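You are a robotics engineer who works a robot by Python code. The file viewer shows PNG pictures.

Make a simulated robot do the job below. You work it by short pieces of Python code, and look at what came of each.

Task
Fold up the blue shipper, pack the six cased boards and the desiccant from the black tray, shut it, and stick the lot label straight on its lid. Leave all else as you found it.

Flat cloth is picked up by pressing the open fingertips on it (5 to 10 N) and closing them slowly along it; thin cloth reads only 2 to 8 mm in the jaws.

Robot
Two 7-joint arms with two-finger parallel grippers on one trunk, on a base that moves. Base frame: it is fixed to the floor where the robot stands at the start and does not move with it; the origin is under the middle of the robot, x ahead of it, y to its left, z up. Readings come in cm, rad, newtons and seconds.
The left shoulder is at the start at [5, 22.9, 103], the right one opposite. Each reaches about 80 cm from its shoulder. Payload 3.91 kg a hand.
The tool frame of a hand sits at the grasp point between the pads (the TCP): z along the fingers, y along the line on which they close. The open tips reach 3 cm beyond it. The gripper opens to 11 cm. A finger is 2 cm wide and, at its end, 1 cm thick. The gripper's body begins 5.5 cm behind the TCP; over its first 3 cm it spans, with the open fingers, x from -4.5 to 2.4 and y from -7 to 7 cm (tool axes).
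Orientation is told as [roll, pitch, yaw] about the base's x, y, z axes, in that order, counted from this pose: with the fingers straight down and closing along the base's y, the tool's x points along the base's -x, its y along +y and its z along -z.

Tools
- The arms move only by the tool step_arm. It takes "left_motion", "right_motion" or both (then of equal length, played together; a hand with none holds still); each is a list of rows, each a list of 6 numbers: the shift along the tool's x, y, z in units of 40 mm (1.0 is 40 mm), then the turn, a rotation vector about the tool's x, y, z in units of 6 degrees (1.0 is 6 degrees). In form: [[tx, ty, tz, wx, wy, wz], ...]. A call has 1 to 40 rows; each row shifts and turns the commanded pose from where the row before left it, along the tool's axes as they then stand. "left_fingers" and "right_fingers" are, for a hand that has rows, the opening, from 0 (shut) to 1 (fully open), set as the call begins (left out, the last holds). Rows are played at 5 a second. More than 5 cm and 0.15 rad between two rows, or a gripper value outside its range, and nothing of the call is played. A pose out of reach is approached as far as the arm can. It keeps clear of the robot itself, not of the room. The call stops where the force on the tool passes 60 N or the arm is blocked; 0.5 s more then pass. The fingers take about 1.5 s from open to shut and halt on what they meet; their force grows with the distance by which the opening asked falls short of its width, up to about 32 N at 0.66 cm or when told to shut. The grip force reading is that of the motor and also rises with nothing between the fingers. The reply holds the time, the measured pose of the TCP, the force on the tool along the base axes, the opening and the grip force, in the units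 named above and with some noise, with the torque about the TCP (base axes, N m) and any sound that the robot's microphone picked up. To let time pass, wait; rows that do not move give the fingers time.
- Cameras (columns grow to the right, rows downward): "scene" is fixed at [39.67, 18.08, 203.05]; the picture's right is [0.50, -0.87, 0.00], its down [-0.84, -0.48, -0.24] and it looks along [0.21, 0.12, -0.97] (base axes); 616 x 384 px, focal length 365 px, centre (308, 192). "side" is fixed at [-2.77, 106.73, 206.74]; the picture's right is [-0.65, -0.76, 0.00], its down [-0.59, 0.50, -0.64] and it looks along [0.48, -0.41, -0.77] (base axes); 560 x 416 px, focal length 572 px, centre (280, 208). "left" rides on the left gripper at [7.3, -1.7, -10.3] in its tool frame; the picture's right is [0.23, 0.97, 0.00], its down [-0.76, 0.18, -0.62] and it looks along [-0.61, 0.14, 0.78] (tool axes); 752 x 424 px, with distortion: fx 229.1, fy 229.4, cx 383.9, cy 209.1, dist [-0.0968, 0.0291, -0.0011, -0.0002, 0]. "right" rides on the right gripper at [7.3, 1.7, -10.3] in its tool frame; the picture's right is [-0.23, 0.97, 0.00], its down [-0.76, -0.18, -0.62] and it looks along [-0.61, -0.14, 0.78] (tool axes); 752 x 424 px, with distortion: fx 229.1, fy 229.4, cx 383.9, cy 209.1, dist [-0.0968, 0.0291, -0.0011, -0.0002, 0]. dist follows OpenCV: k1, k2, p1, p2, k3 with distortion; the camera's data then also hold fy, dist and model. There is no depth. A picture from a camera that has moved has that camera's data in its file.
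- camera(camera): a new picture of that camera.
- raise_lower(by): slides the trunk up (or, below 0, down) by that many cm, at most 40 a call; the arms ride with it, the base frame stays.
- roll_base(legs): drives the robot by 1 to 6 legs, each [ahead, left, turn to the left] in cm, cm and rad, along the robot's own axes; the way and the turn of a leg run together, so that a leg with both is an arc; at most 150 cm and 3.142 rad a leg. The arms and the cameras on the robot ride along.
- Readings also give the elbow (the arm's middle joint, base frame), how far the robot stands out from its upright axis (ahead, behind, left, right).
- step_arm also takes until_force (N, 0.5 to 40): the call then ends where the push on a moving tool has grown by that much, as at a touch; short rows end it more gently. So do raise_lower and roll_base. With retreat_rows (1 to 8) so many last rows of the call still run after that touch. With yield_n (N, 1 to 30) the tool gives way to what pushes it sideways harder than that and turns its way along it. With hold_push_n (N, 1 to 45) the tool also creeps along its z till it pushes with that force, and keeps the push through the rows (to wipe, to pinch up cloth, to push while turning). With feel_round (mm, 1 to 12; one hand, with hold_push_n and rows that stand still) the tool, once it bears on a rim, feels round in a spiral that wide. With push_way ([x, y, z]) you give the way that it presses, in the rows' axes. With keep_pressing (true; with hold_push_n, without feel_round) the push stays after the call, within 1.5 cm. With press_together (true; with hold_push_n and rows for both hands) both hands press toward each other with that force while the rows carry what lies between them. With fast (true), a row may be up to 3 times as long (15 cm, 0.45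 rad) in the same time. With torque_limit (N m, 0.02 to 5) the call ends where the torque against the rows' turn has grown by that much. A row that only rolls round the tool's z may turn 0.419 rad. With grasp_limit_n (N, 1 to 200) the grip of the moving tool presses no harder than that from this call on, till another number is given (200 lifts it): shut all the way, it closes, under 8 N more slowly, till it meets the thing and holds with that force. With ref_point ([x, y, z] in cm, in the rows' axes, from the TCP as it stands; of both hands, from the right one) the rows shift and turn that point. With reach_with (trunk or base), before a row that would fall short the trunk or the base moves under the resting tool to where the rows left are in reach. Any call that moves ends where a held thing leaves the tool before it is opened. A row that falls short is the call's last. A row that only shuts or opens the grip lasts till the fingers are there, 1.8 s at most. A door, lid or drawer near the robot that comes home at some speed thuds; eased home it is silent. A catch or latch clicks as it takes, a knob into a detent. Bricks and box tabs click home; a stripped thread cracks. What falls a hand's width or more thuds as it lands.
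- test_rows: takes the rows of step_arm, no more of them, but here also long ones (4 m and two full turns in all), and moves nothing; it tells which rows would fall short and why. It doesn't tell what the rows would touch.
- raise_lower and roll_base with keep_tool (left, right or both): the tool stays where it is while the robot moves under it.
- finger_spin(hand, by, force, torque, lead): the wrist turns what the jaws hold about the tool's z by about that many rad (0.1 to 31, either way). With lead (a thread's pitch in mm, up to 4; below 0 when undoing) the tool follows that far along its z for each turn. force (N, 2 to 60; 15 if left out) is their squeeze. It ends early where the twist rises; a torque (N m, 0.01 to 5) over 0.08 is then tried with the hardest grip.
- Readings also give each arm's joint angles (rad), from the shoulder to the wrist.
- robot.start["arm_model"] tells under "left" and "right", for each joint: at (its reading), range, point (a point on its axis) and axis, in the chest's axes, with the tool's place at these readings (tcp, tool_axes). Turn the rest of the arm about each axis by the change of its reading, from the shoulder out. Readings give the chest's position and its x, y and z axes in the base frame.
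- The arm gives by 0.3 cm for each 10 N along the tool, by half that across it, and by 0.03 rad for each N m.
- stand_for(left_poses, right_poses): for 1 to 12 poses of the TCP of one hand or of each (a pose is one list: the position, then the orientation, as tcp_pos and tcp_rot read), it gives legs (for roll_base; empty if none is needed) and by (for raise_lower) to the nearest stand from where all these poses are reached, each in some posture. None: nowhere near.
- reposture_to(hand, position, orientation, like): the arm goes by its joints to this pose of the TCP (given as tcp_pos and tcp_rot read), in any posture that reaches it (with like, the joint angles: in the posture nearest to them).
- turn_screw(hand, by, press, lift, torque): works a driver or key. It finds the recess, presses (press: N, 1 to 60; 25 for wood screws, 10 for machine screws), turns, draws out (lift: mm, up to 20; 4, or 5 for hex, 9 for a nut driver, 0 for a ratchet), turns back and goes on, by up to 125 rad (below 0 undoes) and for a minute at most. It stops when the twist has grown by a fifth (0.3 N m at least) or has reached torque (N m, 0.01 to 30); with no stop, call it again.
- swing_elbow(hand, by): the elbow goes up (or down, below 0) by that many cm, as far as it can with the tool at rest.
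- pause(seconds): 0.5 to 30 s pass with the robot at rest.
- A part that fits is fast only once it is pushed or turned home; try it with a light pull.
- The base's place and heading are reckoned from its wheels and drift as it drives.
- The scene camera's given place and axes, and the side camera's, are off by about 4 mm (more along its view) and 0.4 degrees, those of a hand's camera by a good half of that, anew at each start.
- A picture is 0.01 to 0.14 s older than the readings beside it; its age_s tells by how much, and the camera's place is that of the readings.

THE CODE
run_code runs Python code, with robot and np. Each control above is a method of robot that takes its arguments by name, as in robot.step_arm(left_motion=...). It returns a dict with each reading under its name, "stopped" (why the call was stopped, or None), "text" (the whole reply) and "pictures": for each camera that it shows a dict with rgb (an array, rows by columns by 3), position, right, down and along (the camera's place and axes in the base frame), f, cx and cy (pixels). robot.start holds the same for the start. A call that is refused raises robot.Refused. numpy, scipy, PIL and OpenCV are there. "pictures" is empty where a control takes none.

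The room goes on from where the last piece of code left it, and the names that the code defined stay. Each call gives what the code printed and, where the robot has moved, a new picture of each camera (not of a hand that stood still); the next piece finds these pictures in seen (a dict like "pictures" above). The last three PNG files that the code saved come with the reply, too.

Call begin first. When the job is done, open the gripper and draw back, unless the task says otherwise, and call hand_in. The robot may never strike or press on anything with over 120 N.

Request:
begin()

```text
The code runs in /workdir/runs/start0.
t: 0.0
left_tcp_pos: [40.53, 36.78, 115.75]
left_tcp_rot: [0.0, -0.001, -0.001]
left_ft_force: [0.4, -0.1, -0.6]
left_moment: [-0.01, -0.03, -0.05]
left_grip_width: 10.99
left_grip_force: 0.1
left_joint angles: [-0.267, 2.388, 0.59, 1.381, 2.332, -1.852, 0.284]
left_elbow: [12.98, 43.07, 125.05]
right_tcp_pos: [41.26, 4.89, 108.54]
right_tcp_rot: [0.0, 0.0, 0.001]
right_ft_force: [-0.5, -0.6, 0.5]
right_moment: [-0.02, -0.04, 0.01]
right_grip_width: 10.98
right_grip_force: 0.1
right_joint angles: [1.923, 0.0, -1.21, 1.241, -1.326, 2.011, -1.78]
right_elbow: [33.78, -20.93, 114.55]
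trunk travel left (down, up): [-25.0, 25.3]
robot x, y, heading: [0.01, -0.05, -0.001]
stands out: [45.9, 29.5, 50.4, 29.5]
chest position: [0.07, -0.05, 102.94]
chest axes: [[1.0, 0.0, 0.0], [0.0, 1.0, 0.0], [0.0, 0.0, 1.0]]
at 0 s; pictures: scene, right, left, side
```

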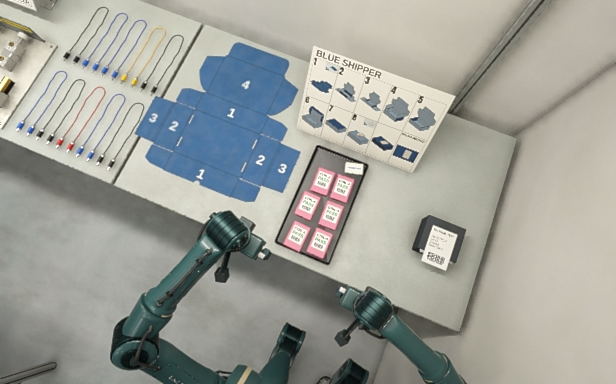

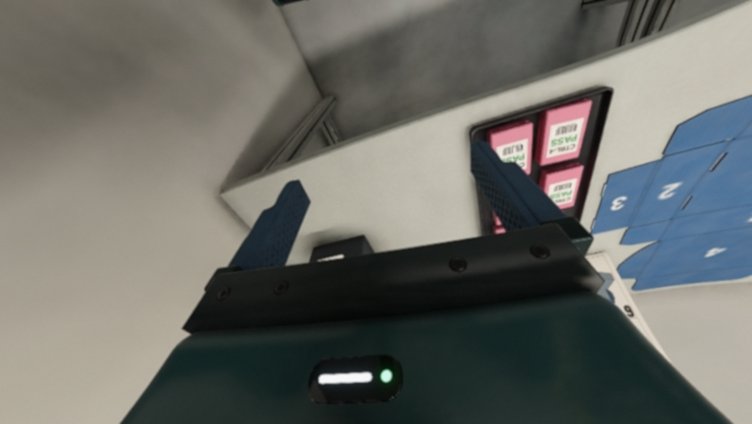

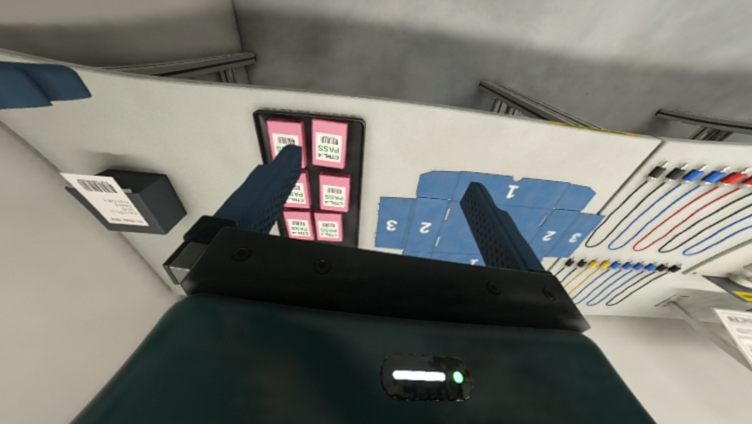

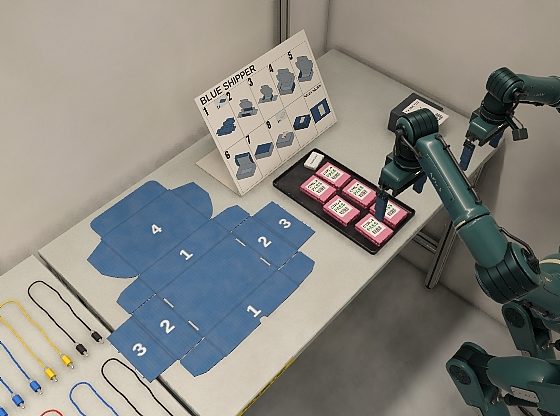

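```python
import cv2, os, time
from PIL import Image
print(os.getcwd())
print(robot.start.keys())
for k,v in robot.start.items():
    if k not in ('pictures','text'): print(k, v)
P=robot.start['pictures']
for k,v in P.items():
    print(k,{a:(b if a!='rgb' else b.shape) for a,b in v.items()})
def save(img,name,scale=1,crop=None):
    im=img
    if crop is not None:
        x0,y0,x1,y1=crop; im=im[y0:y1,x0:x1]
    if scale!=1: im=cv2.resize(im,None,fx=scale,fy=scale,interpolation=cv2.INTER_CUBIC)
    Image.fromarray(np.ascontiguousarray(im)).save(name)
save(P['scene']['rgb'],'a.png',6,(290,35,465,180))
save(P['side']['rgb'],'b.png',5,(180,20,350,200))
save(P['scene']['rgb'],'c.png',5,(120,30,380,270))
```

```text
/workdir/runs/start0
dict_keys(['stopped', 'text', 't', 'left_tcp_pos', 'left_tcp_rot', 'left_ft_force', 'left_moment', 'left_grip_width', 'left_grip_force', 'left_joint angles', 'left_elbow', 'right_tcp_pos', 'right_tcp_rot', 'right_ft_force', 'right_moment', 'right_grip_width', 'right_grip_force', 'right_joint angles', 'right_elbow', 'trunk travel left (down, up)', 'robot x, y, heading', 'stands out', 'chest position', 'chest axes', 'pictures', 'arm_model'])
stopped None
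t 0.0
left_tcp_pos [40.53, 36.78, 115.75]
left_tcp_rot [0.0, -0.001, -0.001]
left_ft_force [0.4, -0.1, -0.6]
left_moment [-0.01, -0.03, -0.05]
left_grip_width 10.99
left_grip_force 0.1
left_joint angles [-0.267, 2.388, 0.59, 1.381, 2.332, -1.852, 0.284]
left_elbow [12.98, 43.07, 125.05]
right_tcp_pos [41.26, 4.89, 108.54]
right_tcp_rot [0.0, 0.0, 0.001]
right_ft_force [-0.5, -0.6, 0.5]
right_moment [-0.02, -0.04, 0.01]
right_grip_width 10.98
right_grip_force 0.1
right_joint angles [1.923, 0.0, -1.21, 1.241, -1.326, 2.011, -1.78]
right_elbow [33.78, -20.93, 114.55]
trunk travel left (down, up) [-25.0, 25.3]
robot x, y, heading [0.01, -0.05, -0.001]
stands out [45.9, 29.5, 50.4, 29.5]
chest position [0.07, -0.05, 102.94]
chest axes [[1.0, 0.0, 0.0], [0.0, 1.0, 0.0], [0.0, 0.0, 1.0]]
arm_model {'left': {'at': [-0.26721, 2.38778, 0.5901, 1.38038, 2.33176, -1.85249, 0.28362], 'range': [[-1.15192, 2.96706], [-0.40143, 2.56563], [-2.56563, 2.56563], [0.03491, 2.51327], [-2.86234, 2.86234], [-2.00713, 2.00713], [-3.00197, 3.00197]], 'point': [[5.0, 16.46, 0.0], [5.0, 22.9, 0.0], [6.79, 29.27, 6.54], [12.77, 43.31, 22.09], [21.66, 42.22, 26.09], [40.47, 36.74, 31.77], [40.47, 36.74, 26.27]], 'axis': [[0.0, -1.0, 0.0], [0.9645, 0.0, -0.2641], [-0.1925, -0.6845, -0.7032], [0.3865, 0.6058, -0.6955], [-0.9221, 0.2688, -0.2783], [-0.2798, -0.96, 0.0], [-0.0003, 0.0, 1.0]], 'slides': [False, False, False, False, False, False, False], 'tcp': [40.48, 36.74, 12.77], 'tool_axes': [[-1.0, 0.0, -0.0003], [0.0, 1.0, 0.0], [0.0003, 0.0, -1.0]]}, 'right': {'at': [1.92283, -0.00035, -1.20969, 1.2411, -1.32645, 2.00992, -1.78024], 'range': [[-1.15192, 2.96706], [-0.40143, 2.56563], [-2.56563, 2.56563], [0.03491, 2.51327], [-2.86234, 2.86234], [-2.00713, 2.00713], [-3.00197, 3.00197]], 'point': [[5.0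, -16.46, 0.0], [5.0, -22.9, 0.0], [13.73, -22.9, 3.21], [33.85, -21.02, 11.35], [37.52, -13.12, 15.87], [41.36, 4.94, 24.55], [41.36, 4.94, 19.05]], 'axis': [[0.0, -1.0, 0.0], [0.3448, 0.0, -0.9387], [0.9387, 0.0004, 0.3448], [-0.3224, -0.3533, 0.8782], [0.1883, 0.8853, 0.4252], [-0.9781, 0.2081, 0.0], [0.0, 0.0, -1.0]], 'slides': [False, False, False, False, False, False, False], 'tcp': [41.36, 4.94, 5.55], 'tool_axes': [[-1.0, 0.0001, 0.0], [0.0001, 1.0, 0.0], [0.0, 0.0, -1.0]]}}
scene {'position': array([ 39.67,  18.08, 203.05]), 'right': array([ 0.4971, -0.8677,  0.    ]), 'down': array([-0.8417, -0.4822, -0.2431]), 'along': array([ 0.2109,  0.1208, -0.97  ]), 'f': 365.4, 'cx': 308.0, 'cy': 192.0, 'age_s': 0.122, 'rgb': (384, 616, 3)}
right {'position': array([ 34.06,   6.43, 118.96]), 'right': array([ 2.276e-01,  9.738e-01, -3.000e-04]), 'down': array([ 0.7614, -0.1777,  0.6235]), 'along': array([ 0.6071, -0.1421, -0.7819]), 'f': 229.1, 'cx': 383.9, 'cy': 209.1, 'fy': 229.4, 'dist': array([-0.0968,  0.0291, -0.0011, -0.0002,  0.    ]), 'model': 'radial', 'age_s': 0.132, 'rgb': (424, 752, 3)}
left {'position': array([ 33.11,  35.06, 126.13]), 'right': array([-2.269e-01,  9.739e-01,  8.000e-04]), 'down': array([0.7627, 0.1772, 0.6219]), 'along': array([ 0.6055,  0.1418, -0.7831]), 'f': 229.1, 'cx': 383.9, 'cy': 209.1, 'fy': 229.4, 'dist': array([-0.0968,  0.0291, -0.0011, -0.0002,  0.    ]), 'model': 'radial', 'age_s': 0.109, 'rgb': (424, 752, 3)}
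side {'position': array([ -2.77, 106.73, 206.74]), 'right': array([-0.6505, -0.7595,  0.    ]), 'down': array([-0.5859,  0.5019, -0.6363]), 'along': array([ 0.4832, -0.4139, -0.7715]), 'f': 571.5, 'cx': 280.0, 'cy': 208.0, 'age_s': 0.137, 'rgb': (416, 560, 3)}
at 0 s; pictures: a.png, b.png, c.png
```

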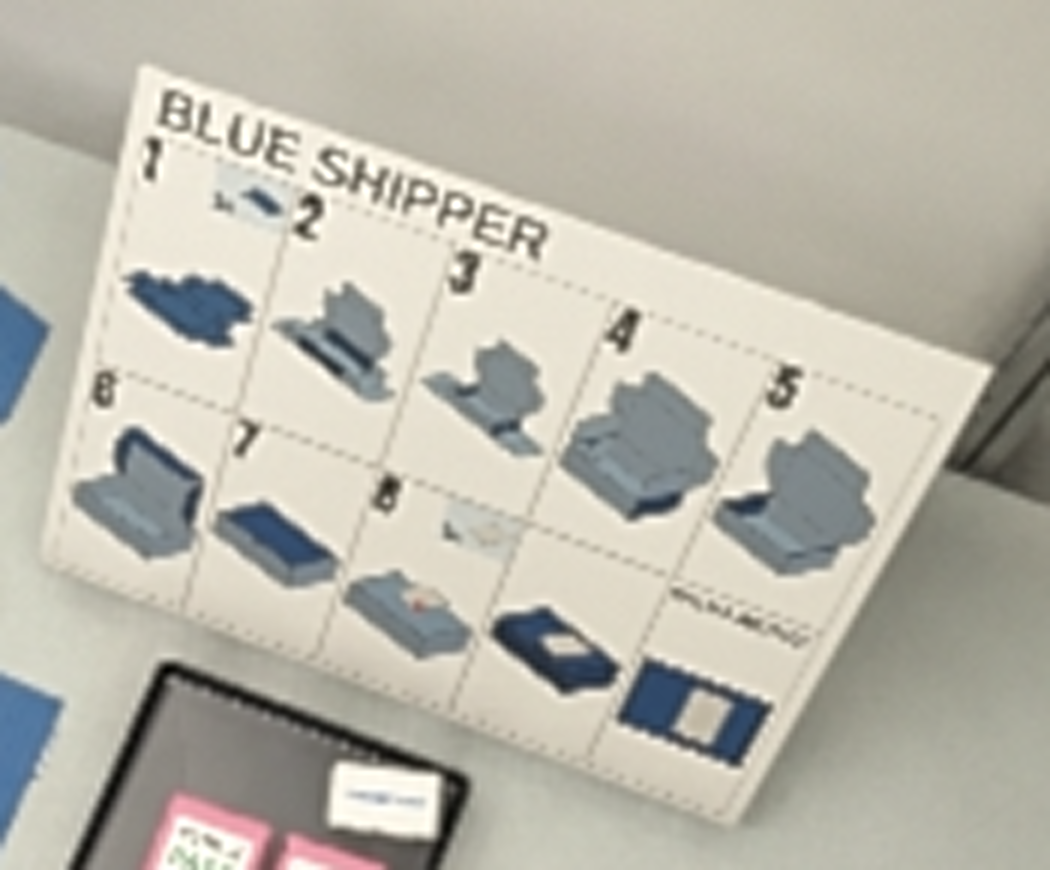

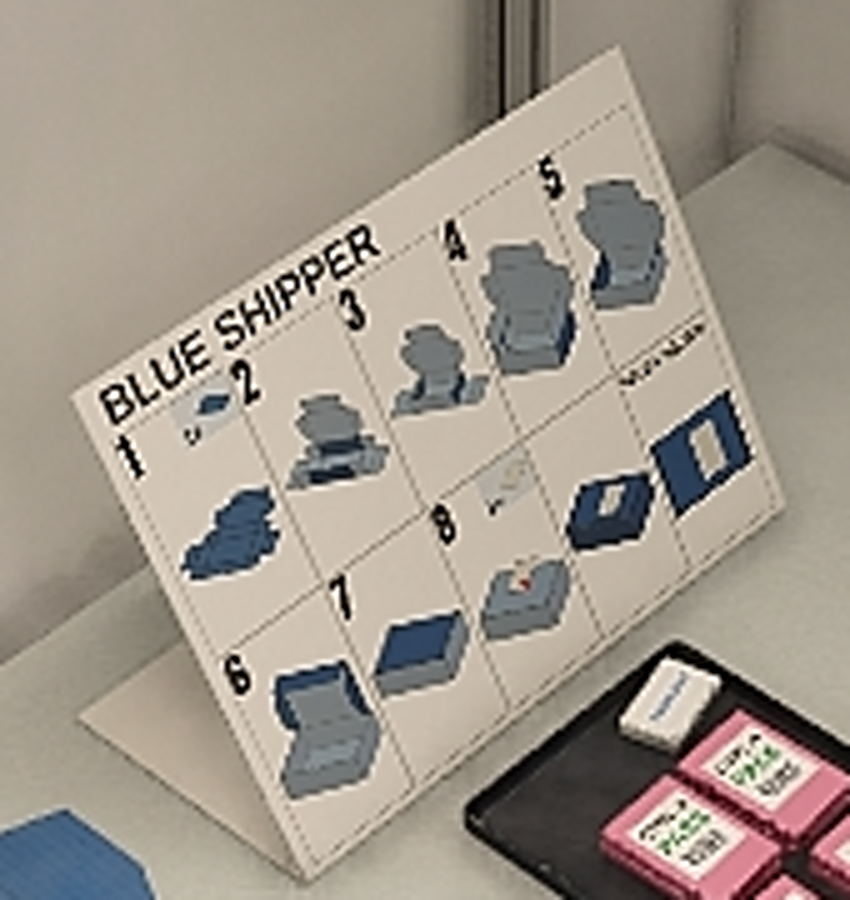

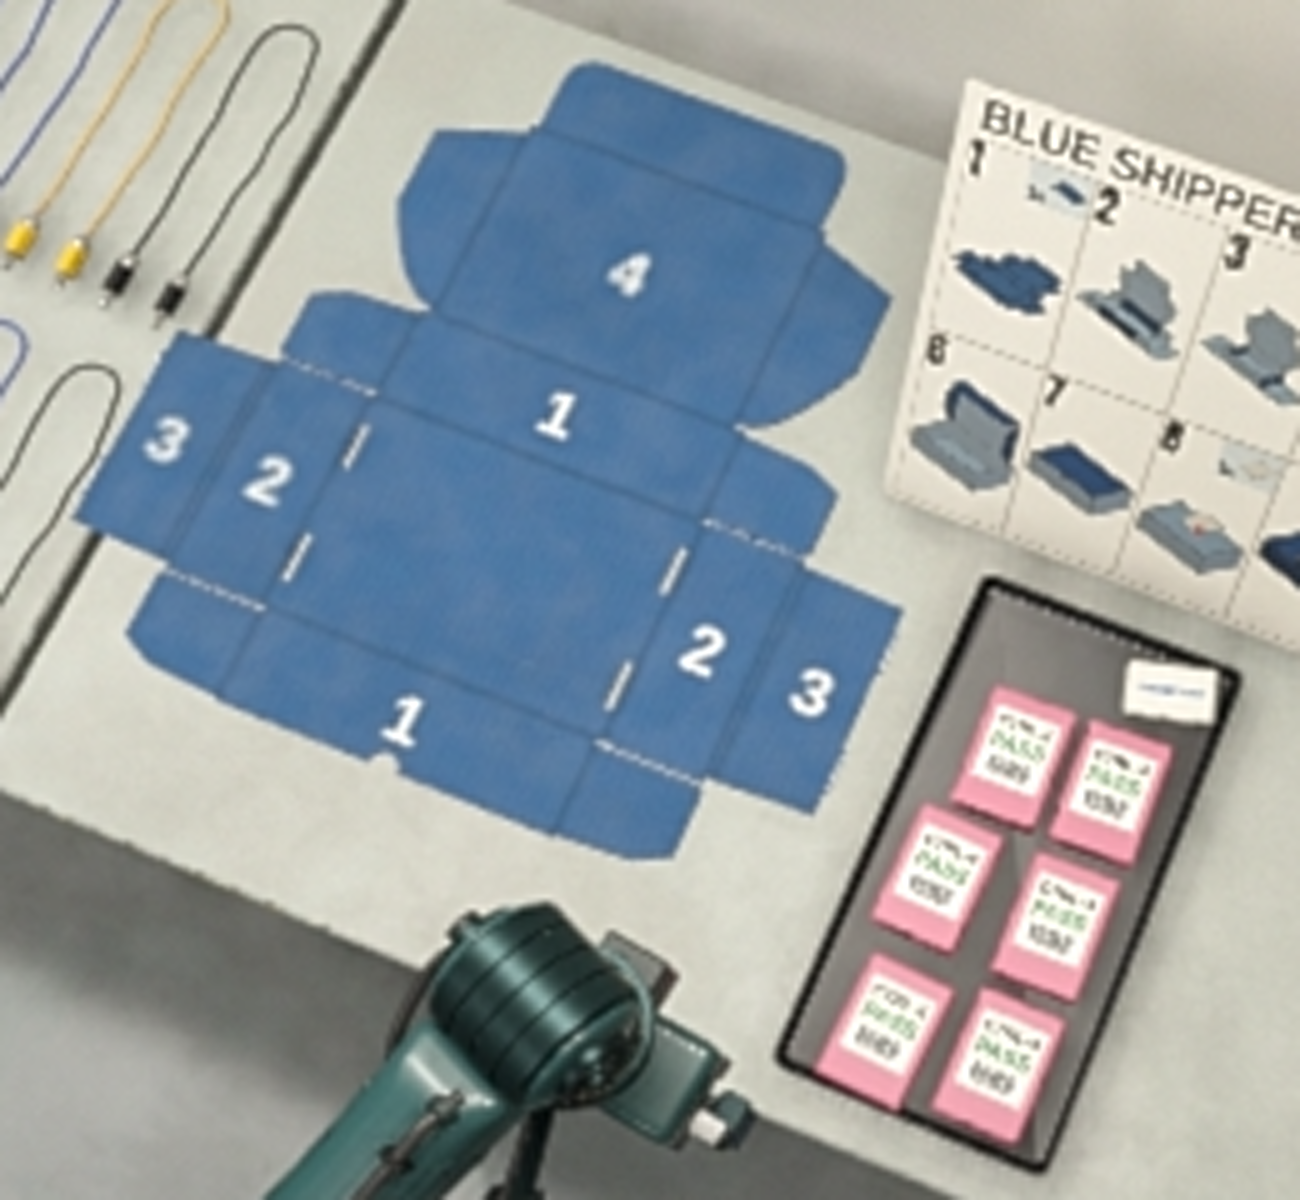

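```python
from scipy.spatial.transform import Rotation as Rot
def ray(cam,u,v):
    if 'dist' in cam:
        K=np.array([[cam['f'],0,cam['cx']],[0,cam['fy'],cam['cy']],[0,0,1.]])
        p=cv2.undistortPointsIter(np.array([[[u,v]]],float),K,np.array(cam['dist']),None,None,(cv2.TERM_CRITERIA_COUNT|cv2.TERM_CRITERIA_EPS,50,1e-9))[0,0]
        x,y=p
    else:
        x=(u-cam['cx'])/cam['f']; y=(v-cam['cy'])/cam['f']
    d=x*np.array(cam['right'])+y*np.array(cam['down'])+np.array(cam['along'])
    return np.array(cam['position'],float),d/np.linalg.norm(d)
def onz(cam,u,v,z):
    o,d=ray(cam,u,v); return o+d*(z-o[2])/d[2]
def proj(cam,p):
    p=np.atleast_2d(np.array(p,float))-np.array(cam['position'])
    X=p@np.array(cam['right']);Y=p@np.array(cam['down']);Z=p@np.array(cam['along'])
    x=X/Z;y=Y/Z
    if 'dist' in cam:
        k1,k2,p1,p2,k3=cam['dist']; r2=x*x+y*y
        rad=1+k1*r2+k2*r2*r2+k3*r2**3
        xd=x*rad+2*p1*x*y+p2*(r2+2*x*x); yd=y*rad+p1*(r2+2*y*y)+2*p2*x*y
        u=cam['f']*xd+cam['cx']; v=cam['fy']*yd+cam['cy']
        bad=(Z<=0)|(r2>5)
        u=np.where(bad,-1e4,u); v=np.where(bad,-1e4,v)
        return np.stack([u,v],-1)
    return np.stack([cam['f']*x+cam['cx'],cam['f']*y+cam['cy']],-1)
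def tri(obs):
    A=np.zeros((3,3));b=np.zeros(3);rs=[]
    for cam,u,v in obs:
        o,d=ray(cam,u,v); M=np.eye(3)-np.outer(d,d); A+=M;b+=M@o; rs.append((o,M))
    p=np.linalg.solve(A,b)
    return p,[round(float(np.linalg.norm(M@(p-o))),2) for o,M in rs]
def ortho(cam,z,x0,x1,y0,y1,s=15,grid=5,name=None):
    # picture up = +x, picture left = +y
    xs=np.arange(x1,x0,-1/s); ys=np.arange(y1,y0,-1/s)
    XX,YY=np.meshgrid(xs,ys,indexing='ij')
    uv=proj(cam,np.stack([XX.ravel(),YY.ravel(),np.full(XX.size,z)],-1)).astype(np.float32)
    im=cv2.remap(cam['rgb'],uv[:,0].reshape(XX.shape),uv[:,1].reshape(XX.shape),cv2.INTER_CUBIC)
    im=np.ascontiguousarray(im)
    if grid:
        ov=im.copy()
        for x in np.arange(np.ceil(x0/grid)*grid,x1,grid):
            r=int(round((x1-x)*s)); cv2.line(ov,(0,r),(im.shape[1],r),(255,255,0),1)
        for y in np.arange(np.ceil(y0/grid)*grid,y1,grid):
            c=int(round((y1-y)*s)); cv2.line(ov,(c,0),(c,im.shape[0]),(255,255,0),1)
        im=cv2.addWeighted(ov,0.35,im,0.65,0)
        for x in np.arange(np.ceil(x0/grid)*grid,x1,grid):
            r=int(round((x1-x)*s)); cv2.putText(im,'%g'%x,(2,r-2),0,0.45,(255,0,0),1)
        for y in np.arange(np.ceil(y0/grid)*grid,y1,grid):
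            c=int(round((y1-y)*s)); cv2.putText(im,'%g'%y,(c+2,12),0,0.45,(255,0,0),1)
    if name: Image.fromarray(im).save(name)
    return im
sc=P['scene'];sd=P['side']
def c2s(x,y): return (120+(x+.5)/5-.5,30+(y+.5)/5-.5)
for a,b in [(c2s(903,610),(272,201)),(c2s(812,812),(316,232)),(c2s(76,520),(149,381)),(c2s(180,333),(107,338)),(c2s(890,297),(192,182)),(c2s(436,130),(87,259))]:
    print(tri([(sc,*a),(sd,*b)]))
```

```text
(array([76.11980905, 42.00688799, 86.02932235]), [0.05, 0.05])
(array([60.68943406, 40.04399163, 85.84158569]), [0.21, 0.21])
(array([54.0213307 , 95.46632338, 85.26736133]), [0.52, 0.52])
(array([69.12948869, 97.35163138, 85.52593235]), [0.41, 0.41])
(array([96.20176904, 54.70938494, 86.00781819]), [0.18, 0.18])
(array([91.51305908, 90.24251434, 86.18074524]), [0.35, 0.35])
at 0 s; pictures: none, as the robot has not moved
```

```python
ortho(sc,86,35,115,-25,115,s=10,name='a.png')
ortho(sd,86,35,115,-25,115,s=10,name='b.png')
ortho(sd,86,44,106,36,102,s=18,name='c.png');
```

```text
at 0 s; pictures: a.png, b.png, c.png
```

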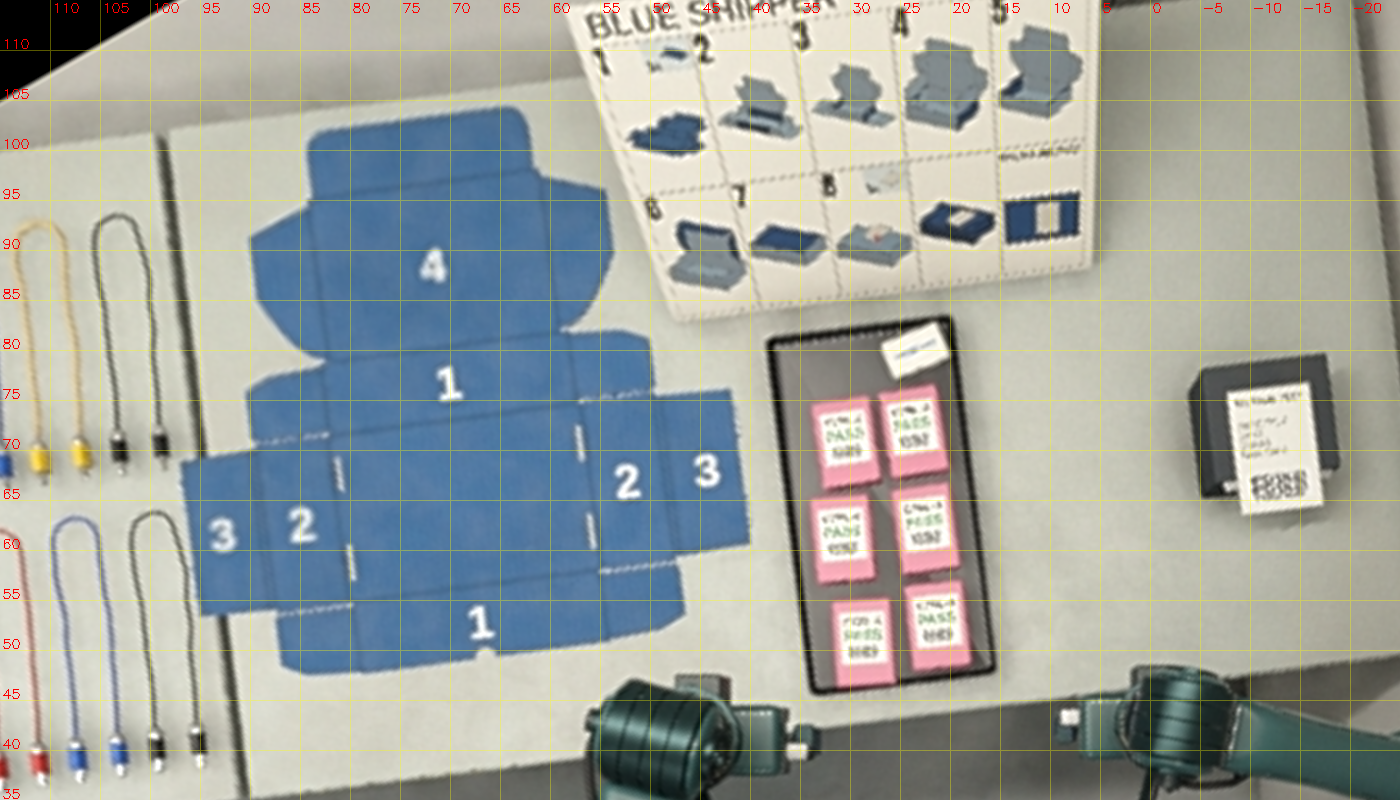

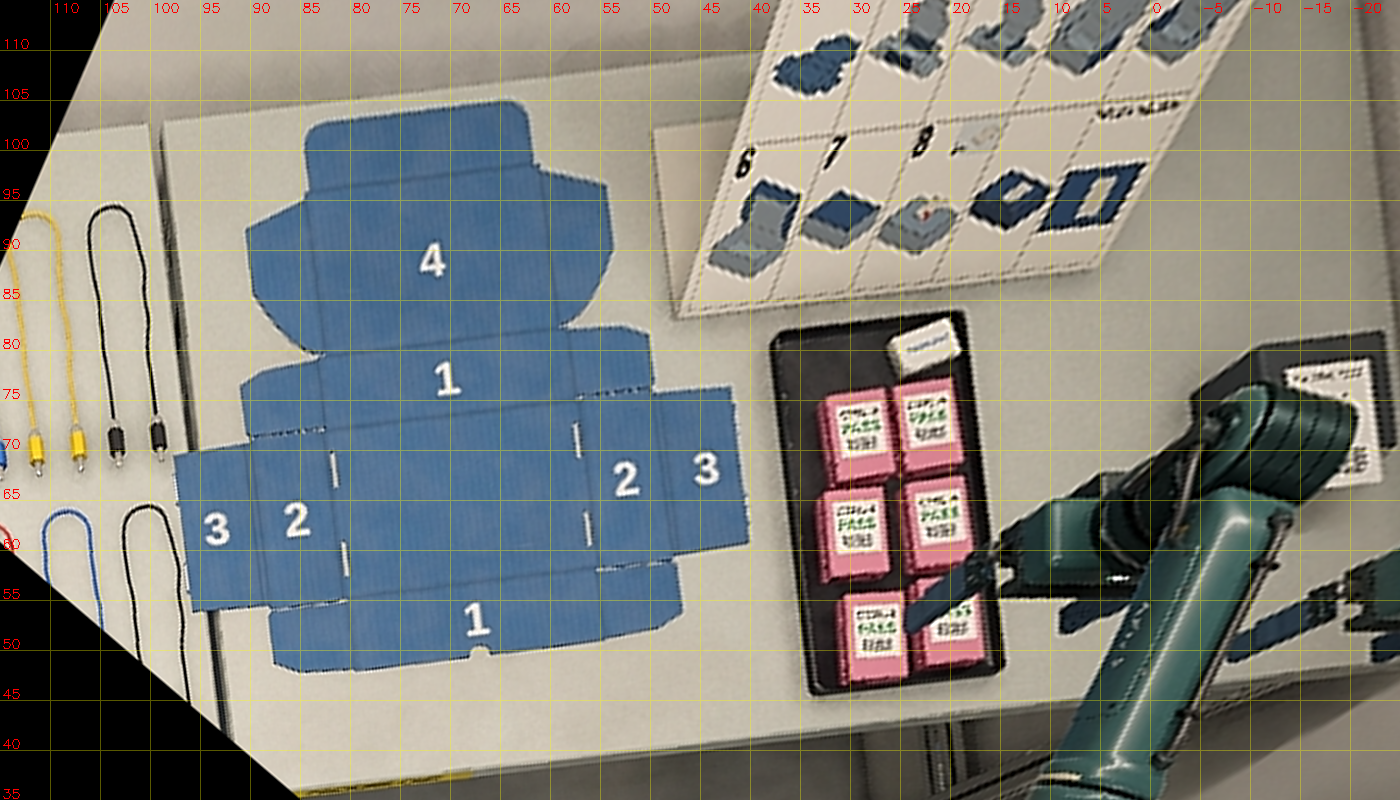

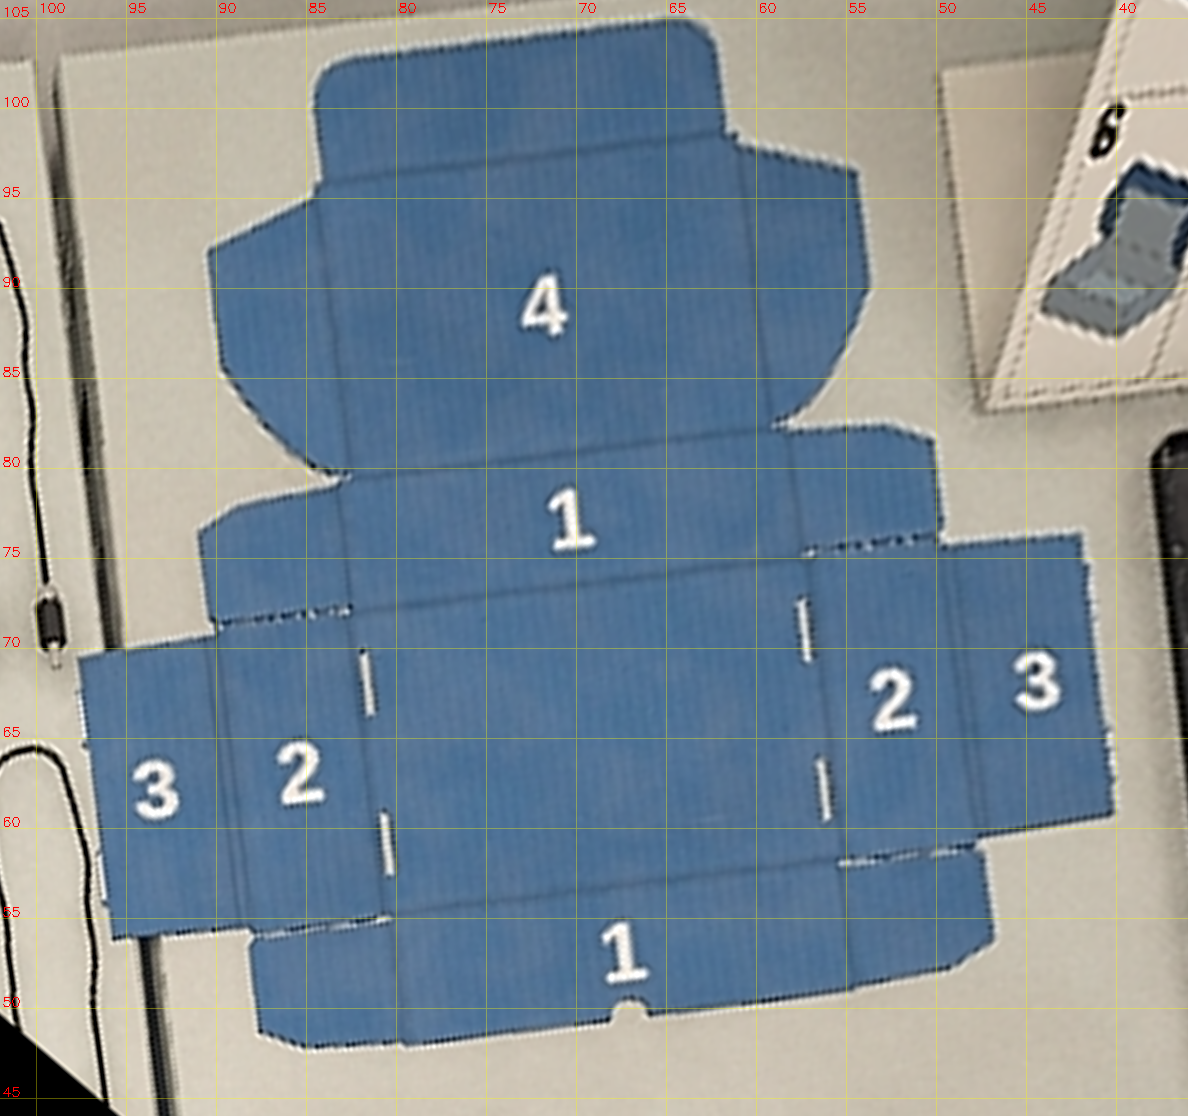

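```python
R0=np.diag([-1.,1,-1])
S=dict(robot.start)
def upd(r):
    for k,v in r.items():
        if k!='pictures': S[k]=v
    return r
def rpy2R(r): return Rot.from_euler('xyz',r).as_matrix()@R0
def R2rpy(R): return Rot.from_matrix(R@R0).as_euler('xyz')
def pose(h): return np.array(S[h+'_tcp_pos'],float), rpy2R(S[h+'_tcp_rot'])
def rows_between(p0,Ra,p1,Rb,n):
    rv=Rot.from_matrix(Ra.T@Rb).as_rotvec(); rows=[]; R=Ra
    dR=Rot.from_rotvec(rv/n).as_matrix()
    for i in range(n):
        rows.append(list(R.T@((p1-p0)/n)/4.0)+list(np.degrees(rv/n)/6.0)); R=R@dR
    return rows
def nsteps(p0,Ra,p1,Rb,ds,da):
    a=np.degrees(Rot.from_matrix(Ra.T@Rb).magnitude())
    return max(1,int(np.ceil(np.linalg.norm(p1-p0)/ds-1e-6)),int(np.ceil(a/da-1e-6)))
def brief(r=None):
    out='t=%.1f stop=%s'%(S['t'],S['stopped'])
    for h in('left','right'):
        out+='\n %s p=%s r=%s F=%s w=%.2f g=%.1f'%(h[0],S[h+'_tcp_pos'],np.round(np.degrees(S[h+'_tcp_rot']),1).tolist(),S[h+'_ft_force'],S[h+'_grip_width'],S[h+'_grip_force'])
    print(out)
r=upd(robot.raise_lower(by=12)); print(r['text'])
p,R=pose('right')
r=upd(robot.step_arm(right_motion=rows_between(p,R,p+np.array([0,-12,0]),R,5))); print(r['text']); print(r.keys(), r['pictures'].keys())
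```

```text
t: 2.0
left_tcp_pos: [40.47, 36.86, 127.67]
left_tcp_rot: [0.0, -0.001, -0.001]
left_ft_force: [0.1, -0.1, 0.7]
left_moment: [-0.01, 0.01, -0.02]
left_grip_width: 10.99
left_grip_force: 0.1
left_joint angles: [-0.269, 2.386, 0.593, 1.381, 2.33, -1.854, 0.286]
left_elbow: [12.73, 43.34, 137.21]
right_tcp_pos: [41.31, 4.92, 120.48]
right_tcp_rot: [0.0, 0.0, 0.001]
right_ft_force: [0.4, 0.1, 0.6]
right_moment: [-0.02, 0.02, 0.01]
right_grip_width: 10.98
right_grip_force: 0.1
right_joint angles: [1.923, 0.0, -1.213, 1.243, -1.325, 2.007, -1.78]
right_elbow: [33.84, -21.05, 126.47]
trunk travel left (down, up): [-37.0, 13.3]
robot x, y, heading: [0.01, -0.05, -0.001]
stands out: [45.9, 29.5, 50.5, 29.5]
chest position: [-0.01, 0.02, 114.98]
chest axes: [[1.0, 0.0, -0.0002], [0.0, 1.0, -0.0001], [0.0002, 0.0001, 1.0]]
t: 3.9
left_tcp_pos: [40.56, 36.6, 127.76]
left_tcp_rot: [0.0, -0.001, -0.001]
left_ft_force: [0.2, 0.0, 1.5]
left_moment: [0.01, 0.02, -0.01]
left_grip_width: 10.99
left_grip_force: 0.1
left_joint angles: [-0.269, 2.388, 0.593, 1.382, 2.332, -1.854, 0.288]
left_elbow: [12.88, 43.3, 137.24]
right_tcp_pos: [41.09, 1.96, 120.02]
right_tcp_rot: [-0.005, -0.002, 0.011]
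right_ft_force: [0.2, -0.4, 0.4]
right_moment: [0.01, 0.01, 0.03]
right_grip_width: 10.98
right_grip_force: 0.0
right_joint angles: [1.979, 0.119, -1.318, 1.356, -1.216, 1.937, -1.798]
right_elbow: [33.24, -24.68, 127.7]
right joints allow a turn about the tool's z of: [5.411, -1.222]
the right forearm leant on something, up to 91 N
trunk travel left (down, up): [-37.0, 13.3]
robot x, y, heading: [0.01, -0.06, -0.001]
stands out: [45.6, 29.5, 50.4, 31.2]
chest position: [0.02, -0.0, 115.11]
chest axes: [[1.0, -0.0001, -0.0001], [0.0001, 1.0, 0.0003], [0.0001, -0.0003, 1.0]]
hardest press of base, trunk or arm so far: 85 N
stops so far: 1
stopped in row 4 (right hand): the arm was blocked (forearm on something outside); the commanded pose is now the measured one
dict_keys(['stopped', 'text', 't', 'left_tcp_pos', 'left_tcp_rot', 'left_ft_force', 'left_moment', 'left_grip_width', 'left_grip_force', 'left_joint angles', 'left_elbow', 'right_tcp_pos', 'right_tcp_rot', 'right_ft_force', 'right_moment', 'right_grip_width', 'right_grip_force', 'right_joint angles', 'right_elbow', "right joints allow a turn about the tool's z of", 'the right forearm leant on something, up to 91 N', 'trunk travel left (down, up)', 'robot x, y, heading', 'stands out', 'chest position', 'chest axes', 'hardest press of base, trunk or arm so far', 'stops so far', 'stopped in row 4 (right hand)', 'pictures']) dict_keys([])
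at 4 s; hardest press of base, trunk or arm so far: 85 N; pictures: scene, right, left, side
```

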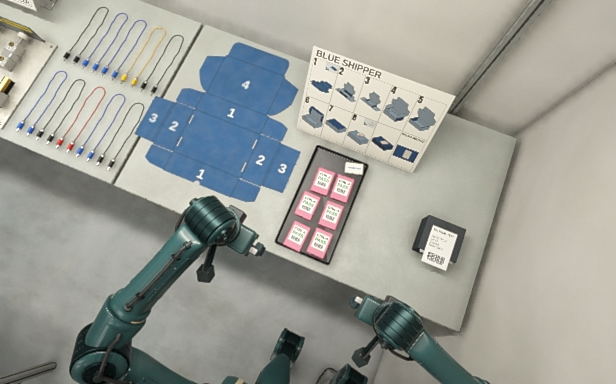

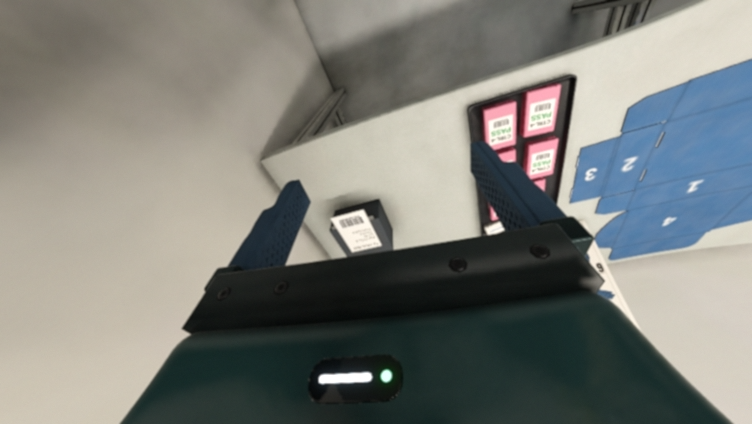

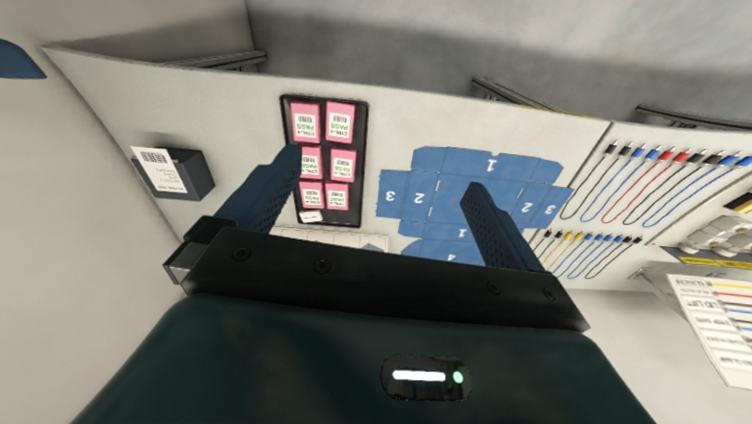

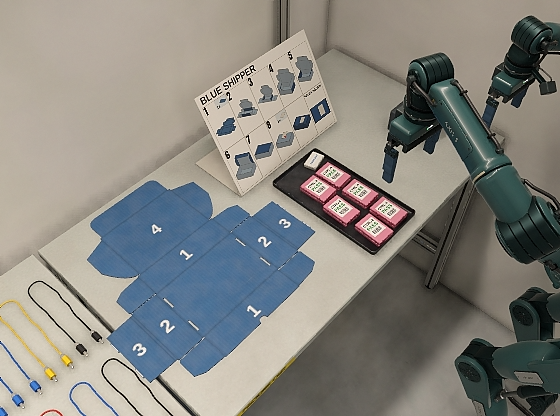

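```python
p,R=pose('right')
r=upd(robot.step_arm(right_motion=rows_between(p,R,p+np.array([0,4,0.5]),R0,5))); brief(); print(S['right_elbow'],S['stands out'])
sc=robot.camera(camera='scene')['pictures']['scene']; sd=robot.camera(camera='side')['pictures']['side']
print(onz(sc,55,365,5),onz(sc,0,378,5),onz(sc,55,365,45))
print('floor/wall line',onz(sc,385,340,0),onz(sc,372,383,0))
ortho(sc,0,-60,130,-70,230,s=4,grid=20,name='a.png')
save(seen['left']['rgb'],'b.png',2)
```

```text
t=5.4 stop=None
 l p=[40.54, 36.63, 127.75] r=[0.0, -0.1, -0.1] F=[0.1, -1.1, 0.4] w=10.99 g=0.0
 r p=[41.11, 5.9, 120.53] r=[-0.4, 0.0, 0.1] F=[0.3, 0.2, -1.4] w=10.98 g=0.1
[31.54, -21.0, 130.72] [45.6, 29.5, 50.5, 29.5]
[-57.39214893 108.11428486   5.        ] [-75.59567623 127.94542804   5.        ] [-37.78858439  89.9301324   45.        ]
floor/wall line [ 34.86855262 -30.82786577   0.        ] [ 13.38780861 -34.34144194   0.        ]
at 5 s; hardest press of base, trunk or arm so far: 85 N; pictures: scene, right, side, a.png, b.png
```

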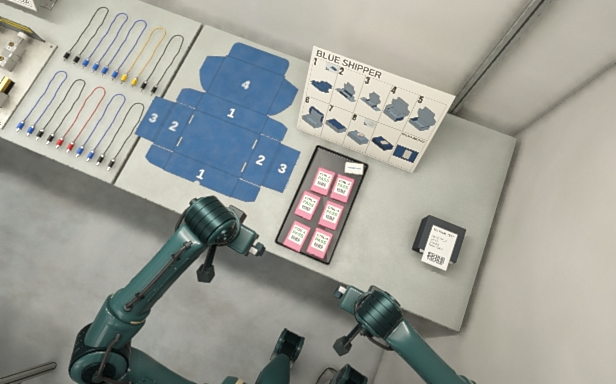

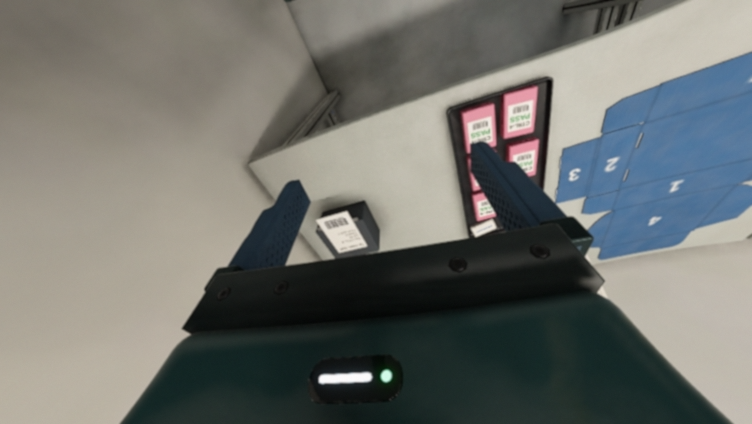

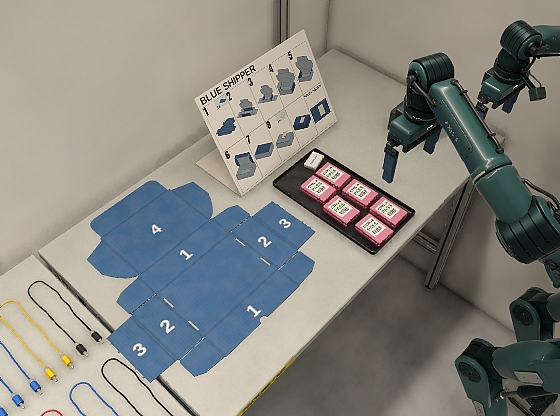

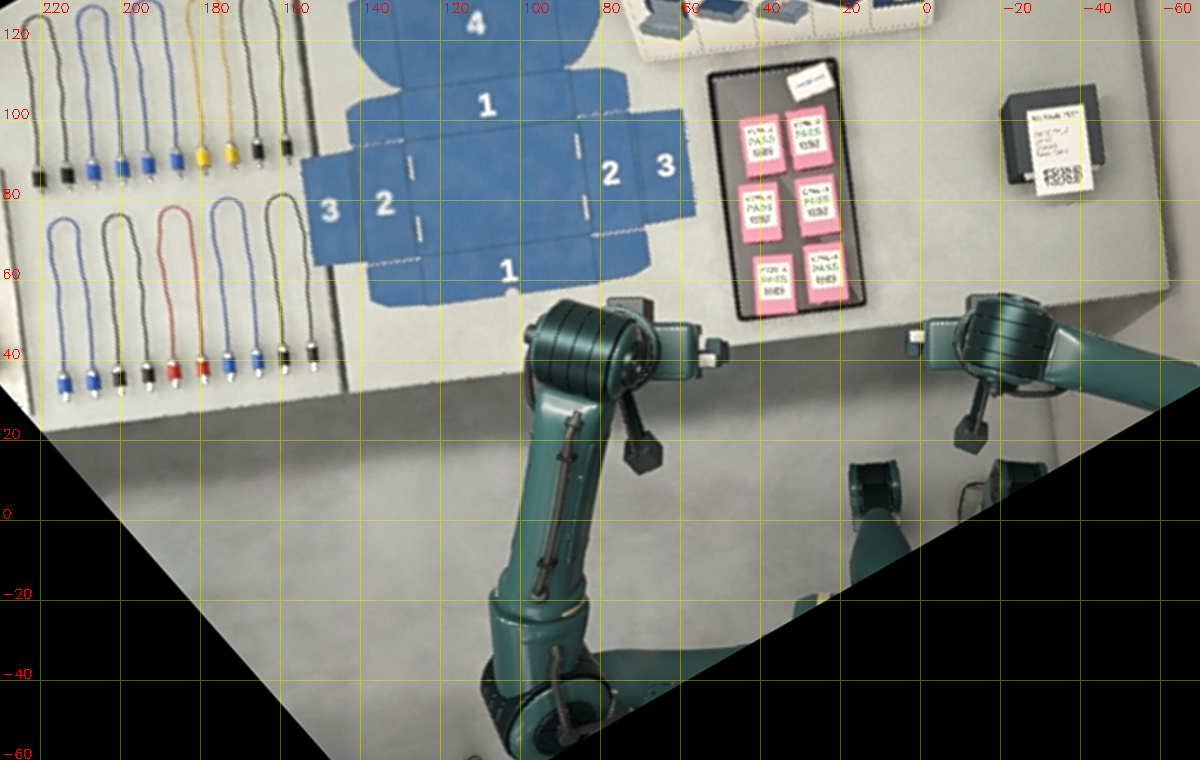

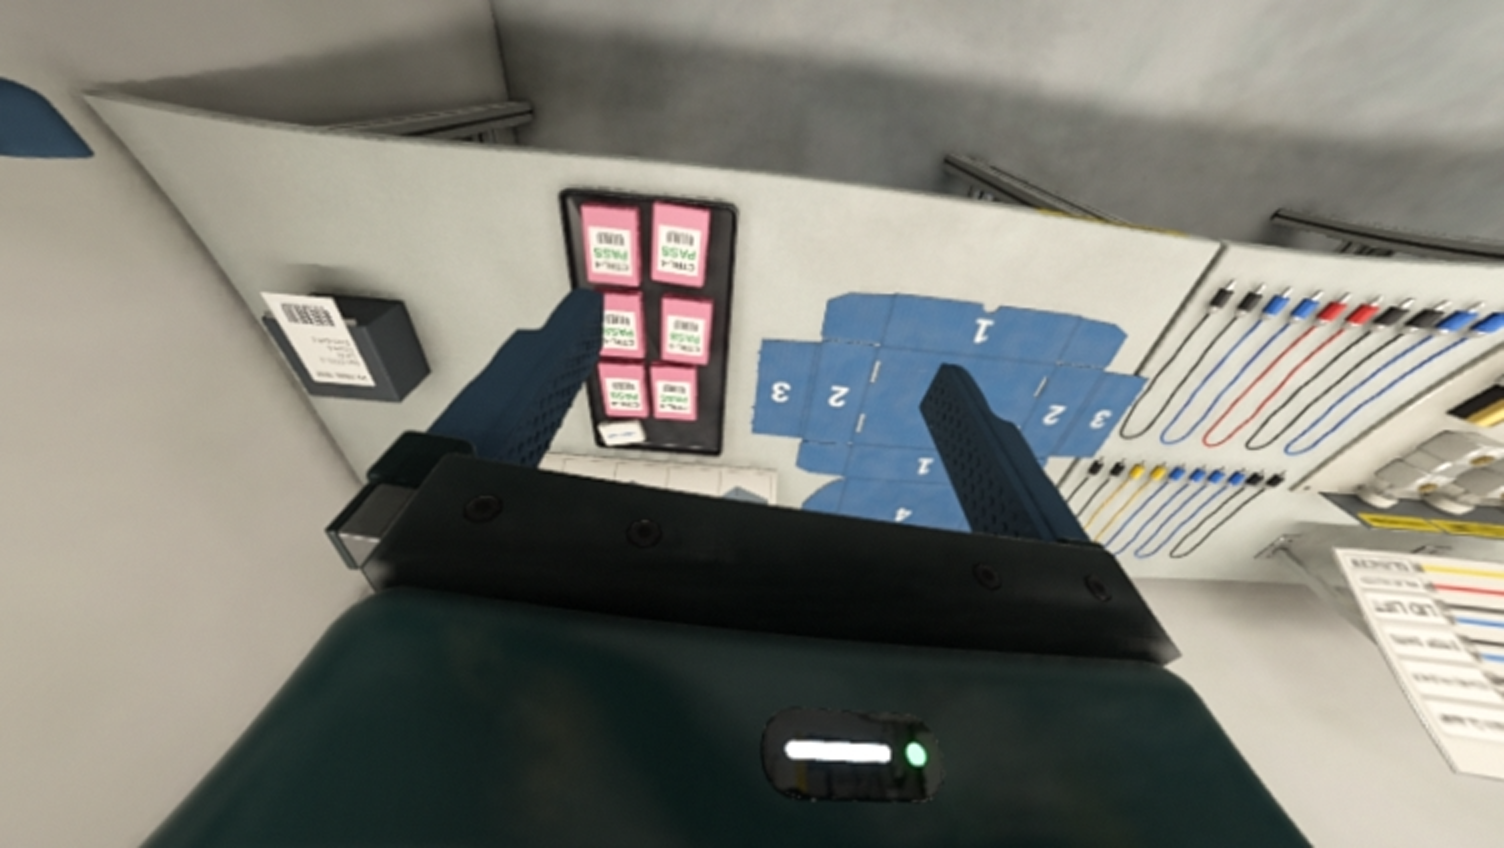

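```python
r=upd(robot.roll_base(legs=[[-3,25,0],[0,15,0.12]])); print(r['text'])
```

```text
t: 10.2
left_tcp_pos: [31.18, 81.51, 127.84]
left_tcp_rot: [-0.001, 0.0, 0.129]
left_ft_force: [-0.5, 1.3, -0.9]
left_moment: [0.0, 0.0, -0.01]
left_grip_width: 10.99
left_grip_force: 0.1
left_joint angles: [-0.269, 2.384, 0.593, 1.388, 2.33, -1.85, 0.29]
left_elbow: [2.95, 84.74, 137.25]
right_tcp_pos: [35.81, 51.07, 120.52]
right_tcp_rot: [-0.004, 0.0, 0.131]
right_ft_force: [0.0, 0.4, -0.7]
right_moment: [0.01, -0.05, 0.05]
right_grip_width: 10.98
right_grip_force: 0.0
right_joint angles: [2.094, 0.009, -1.466, 1.22, -1.103, 1.84, -1.843]
right_elbow: [30.03, 23.16, 130.88]
trunk travel left (down, up): [-37.2, 13.1]
robot x, y, heading: [-3.8, 39.89, 0.128]
stands out: [45.6, 29.5, 50.5, 29.5]
chest position: [-4.2, 40.0, 115.21]
chest axes: [[0.9916, 0.1291, 0.0], [-0.1291, 0.9916, 0.0002], [0.0, -0.0002, 1.0]]
hardest press of base, trunk or arm so far: 85 N
stops so far: 1
at 10 s; hardest press of base, trunk or arm so far: 85 N; pictures: scene, right, left, side
```

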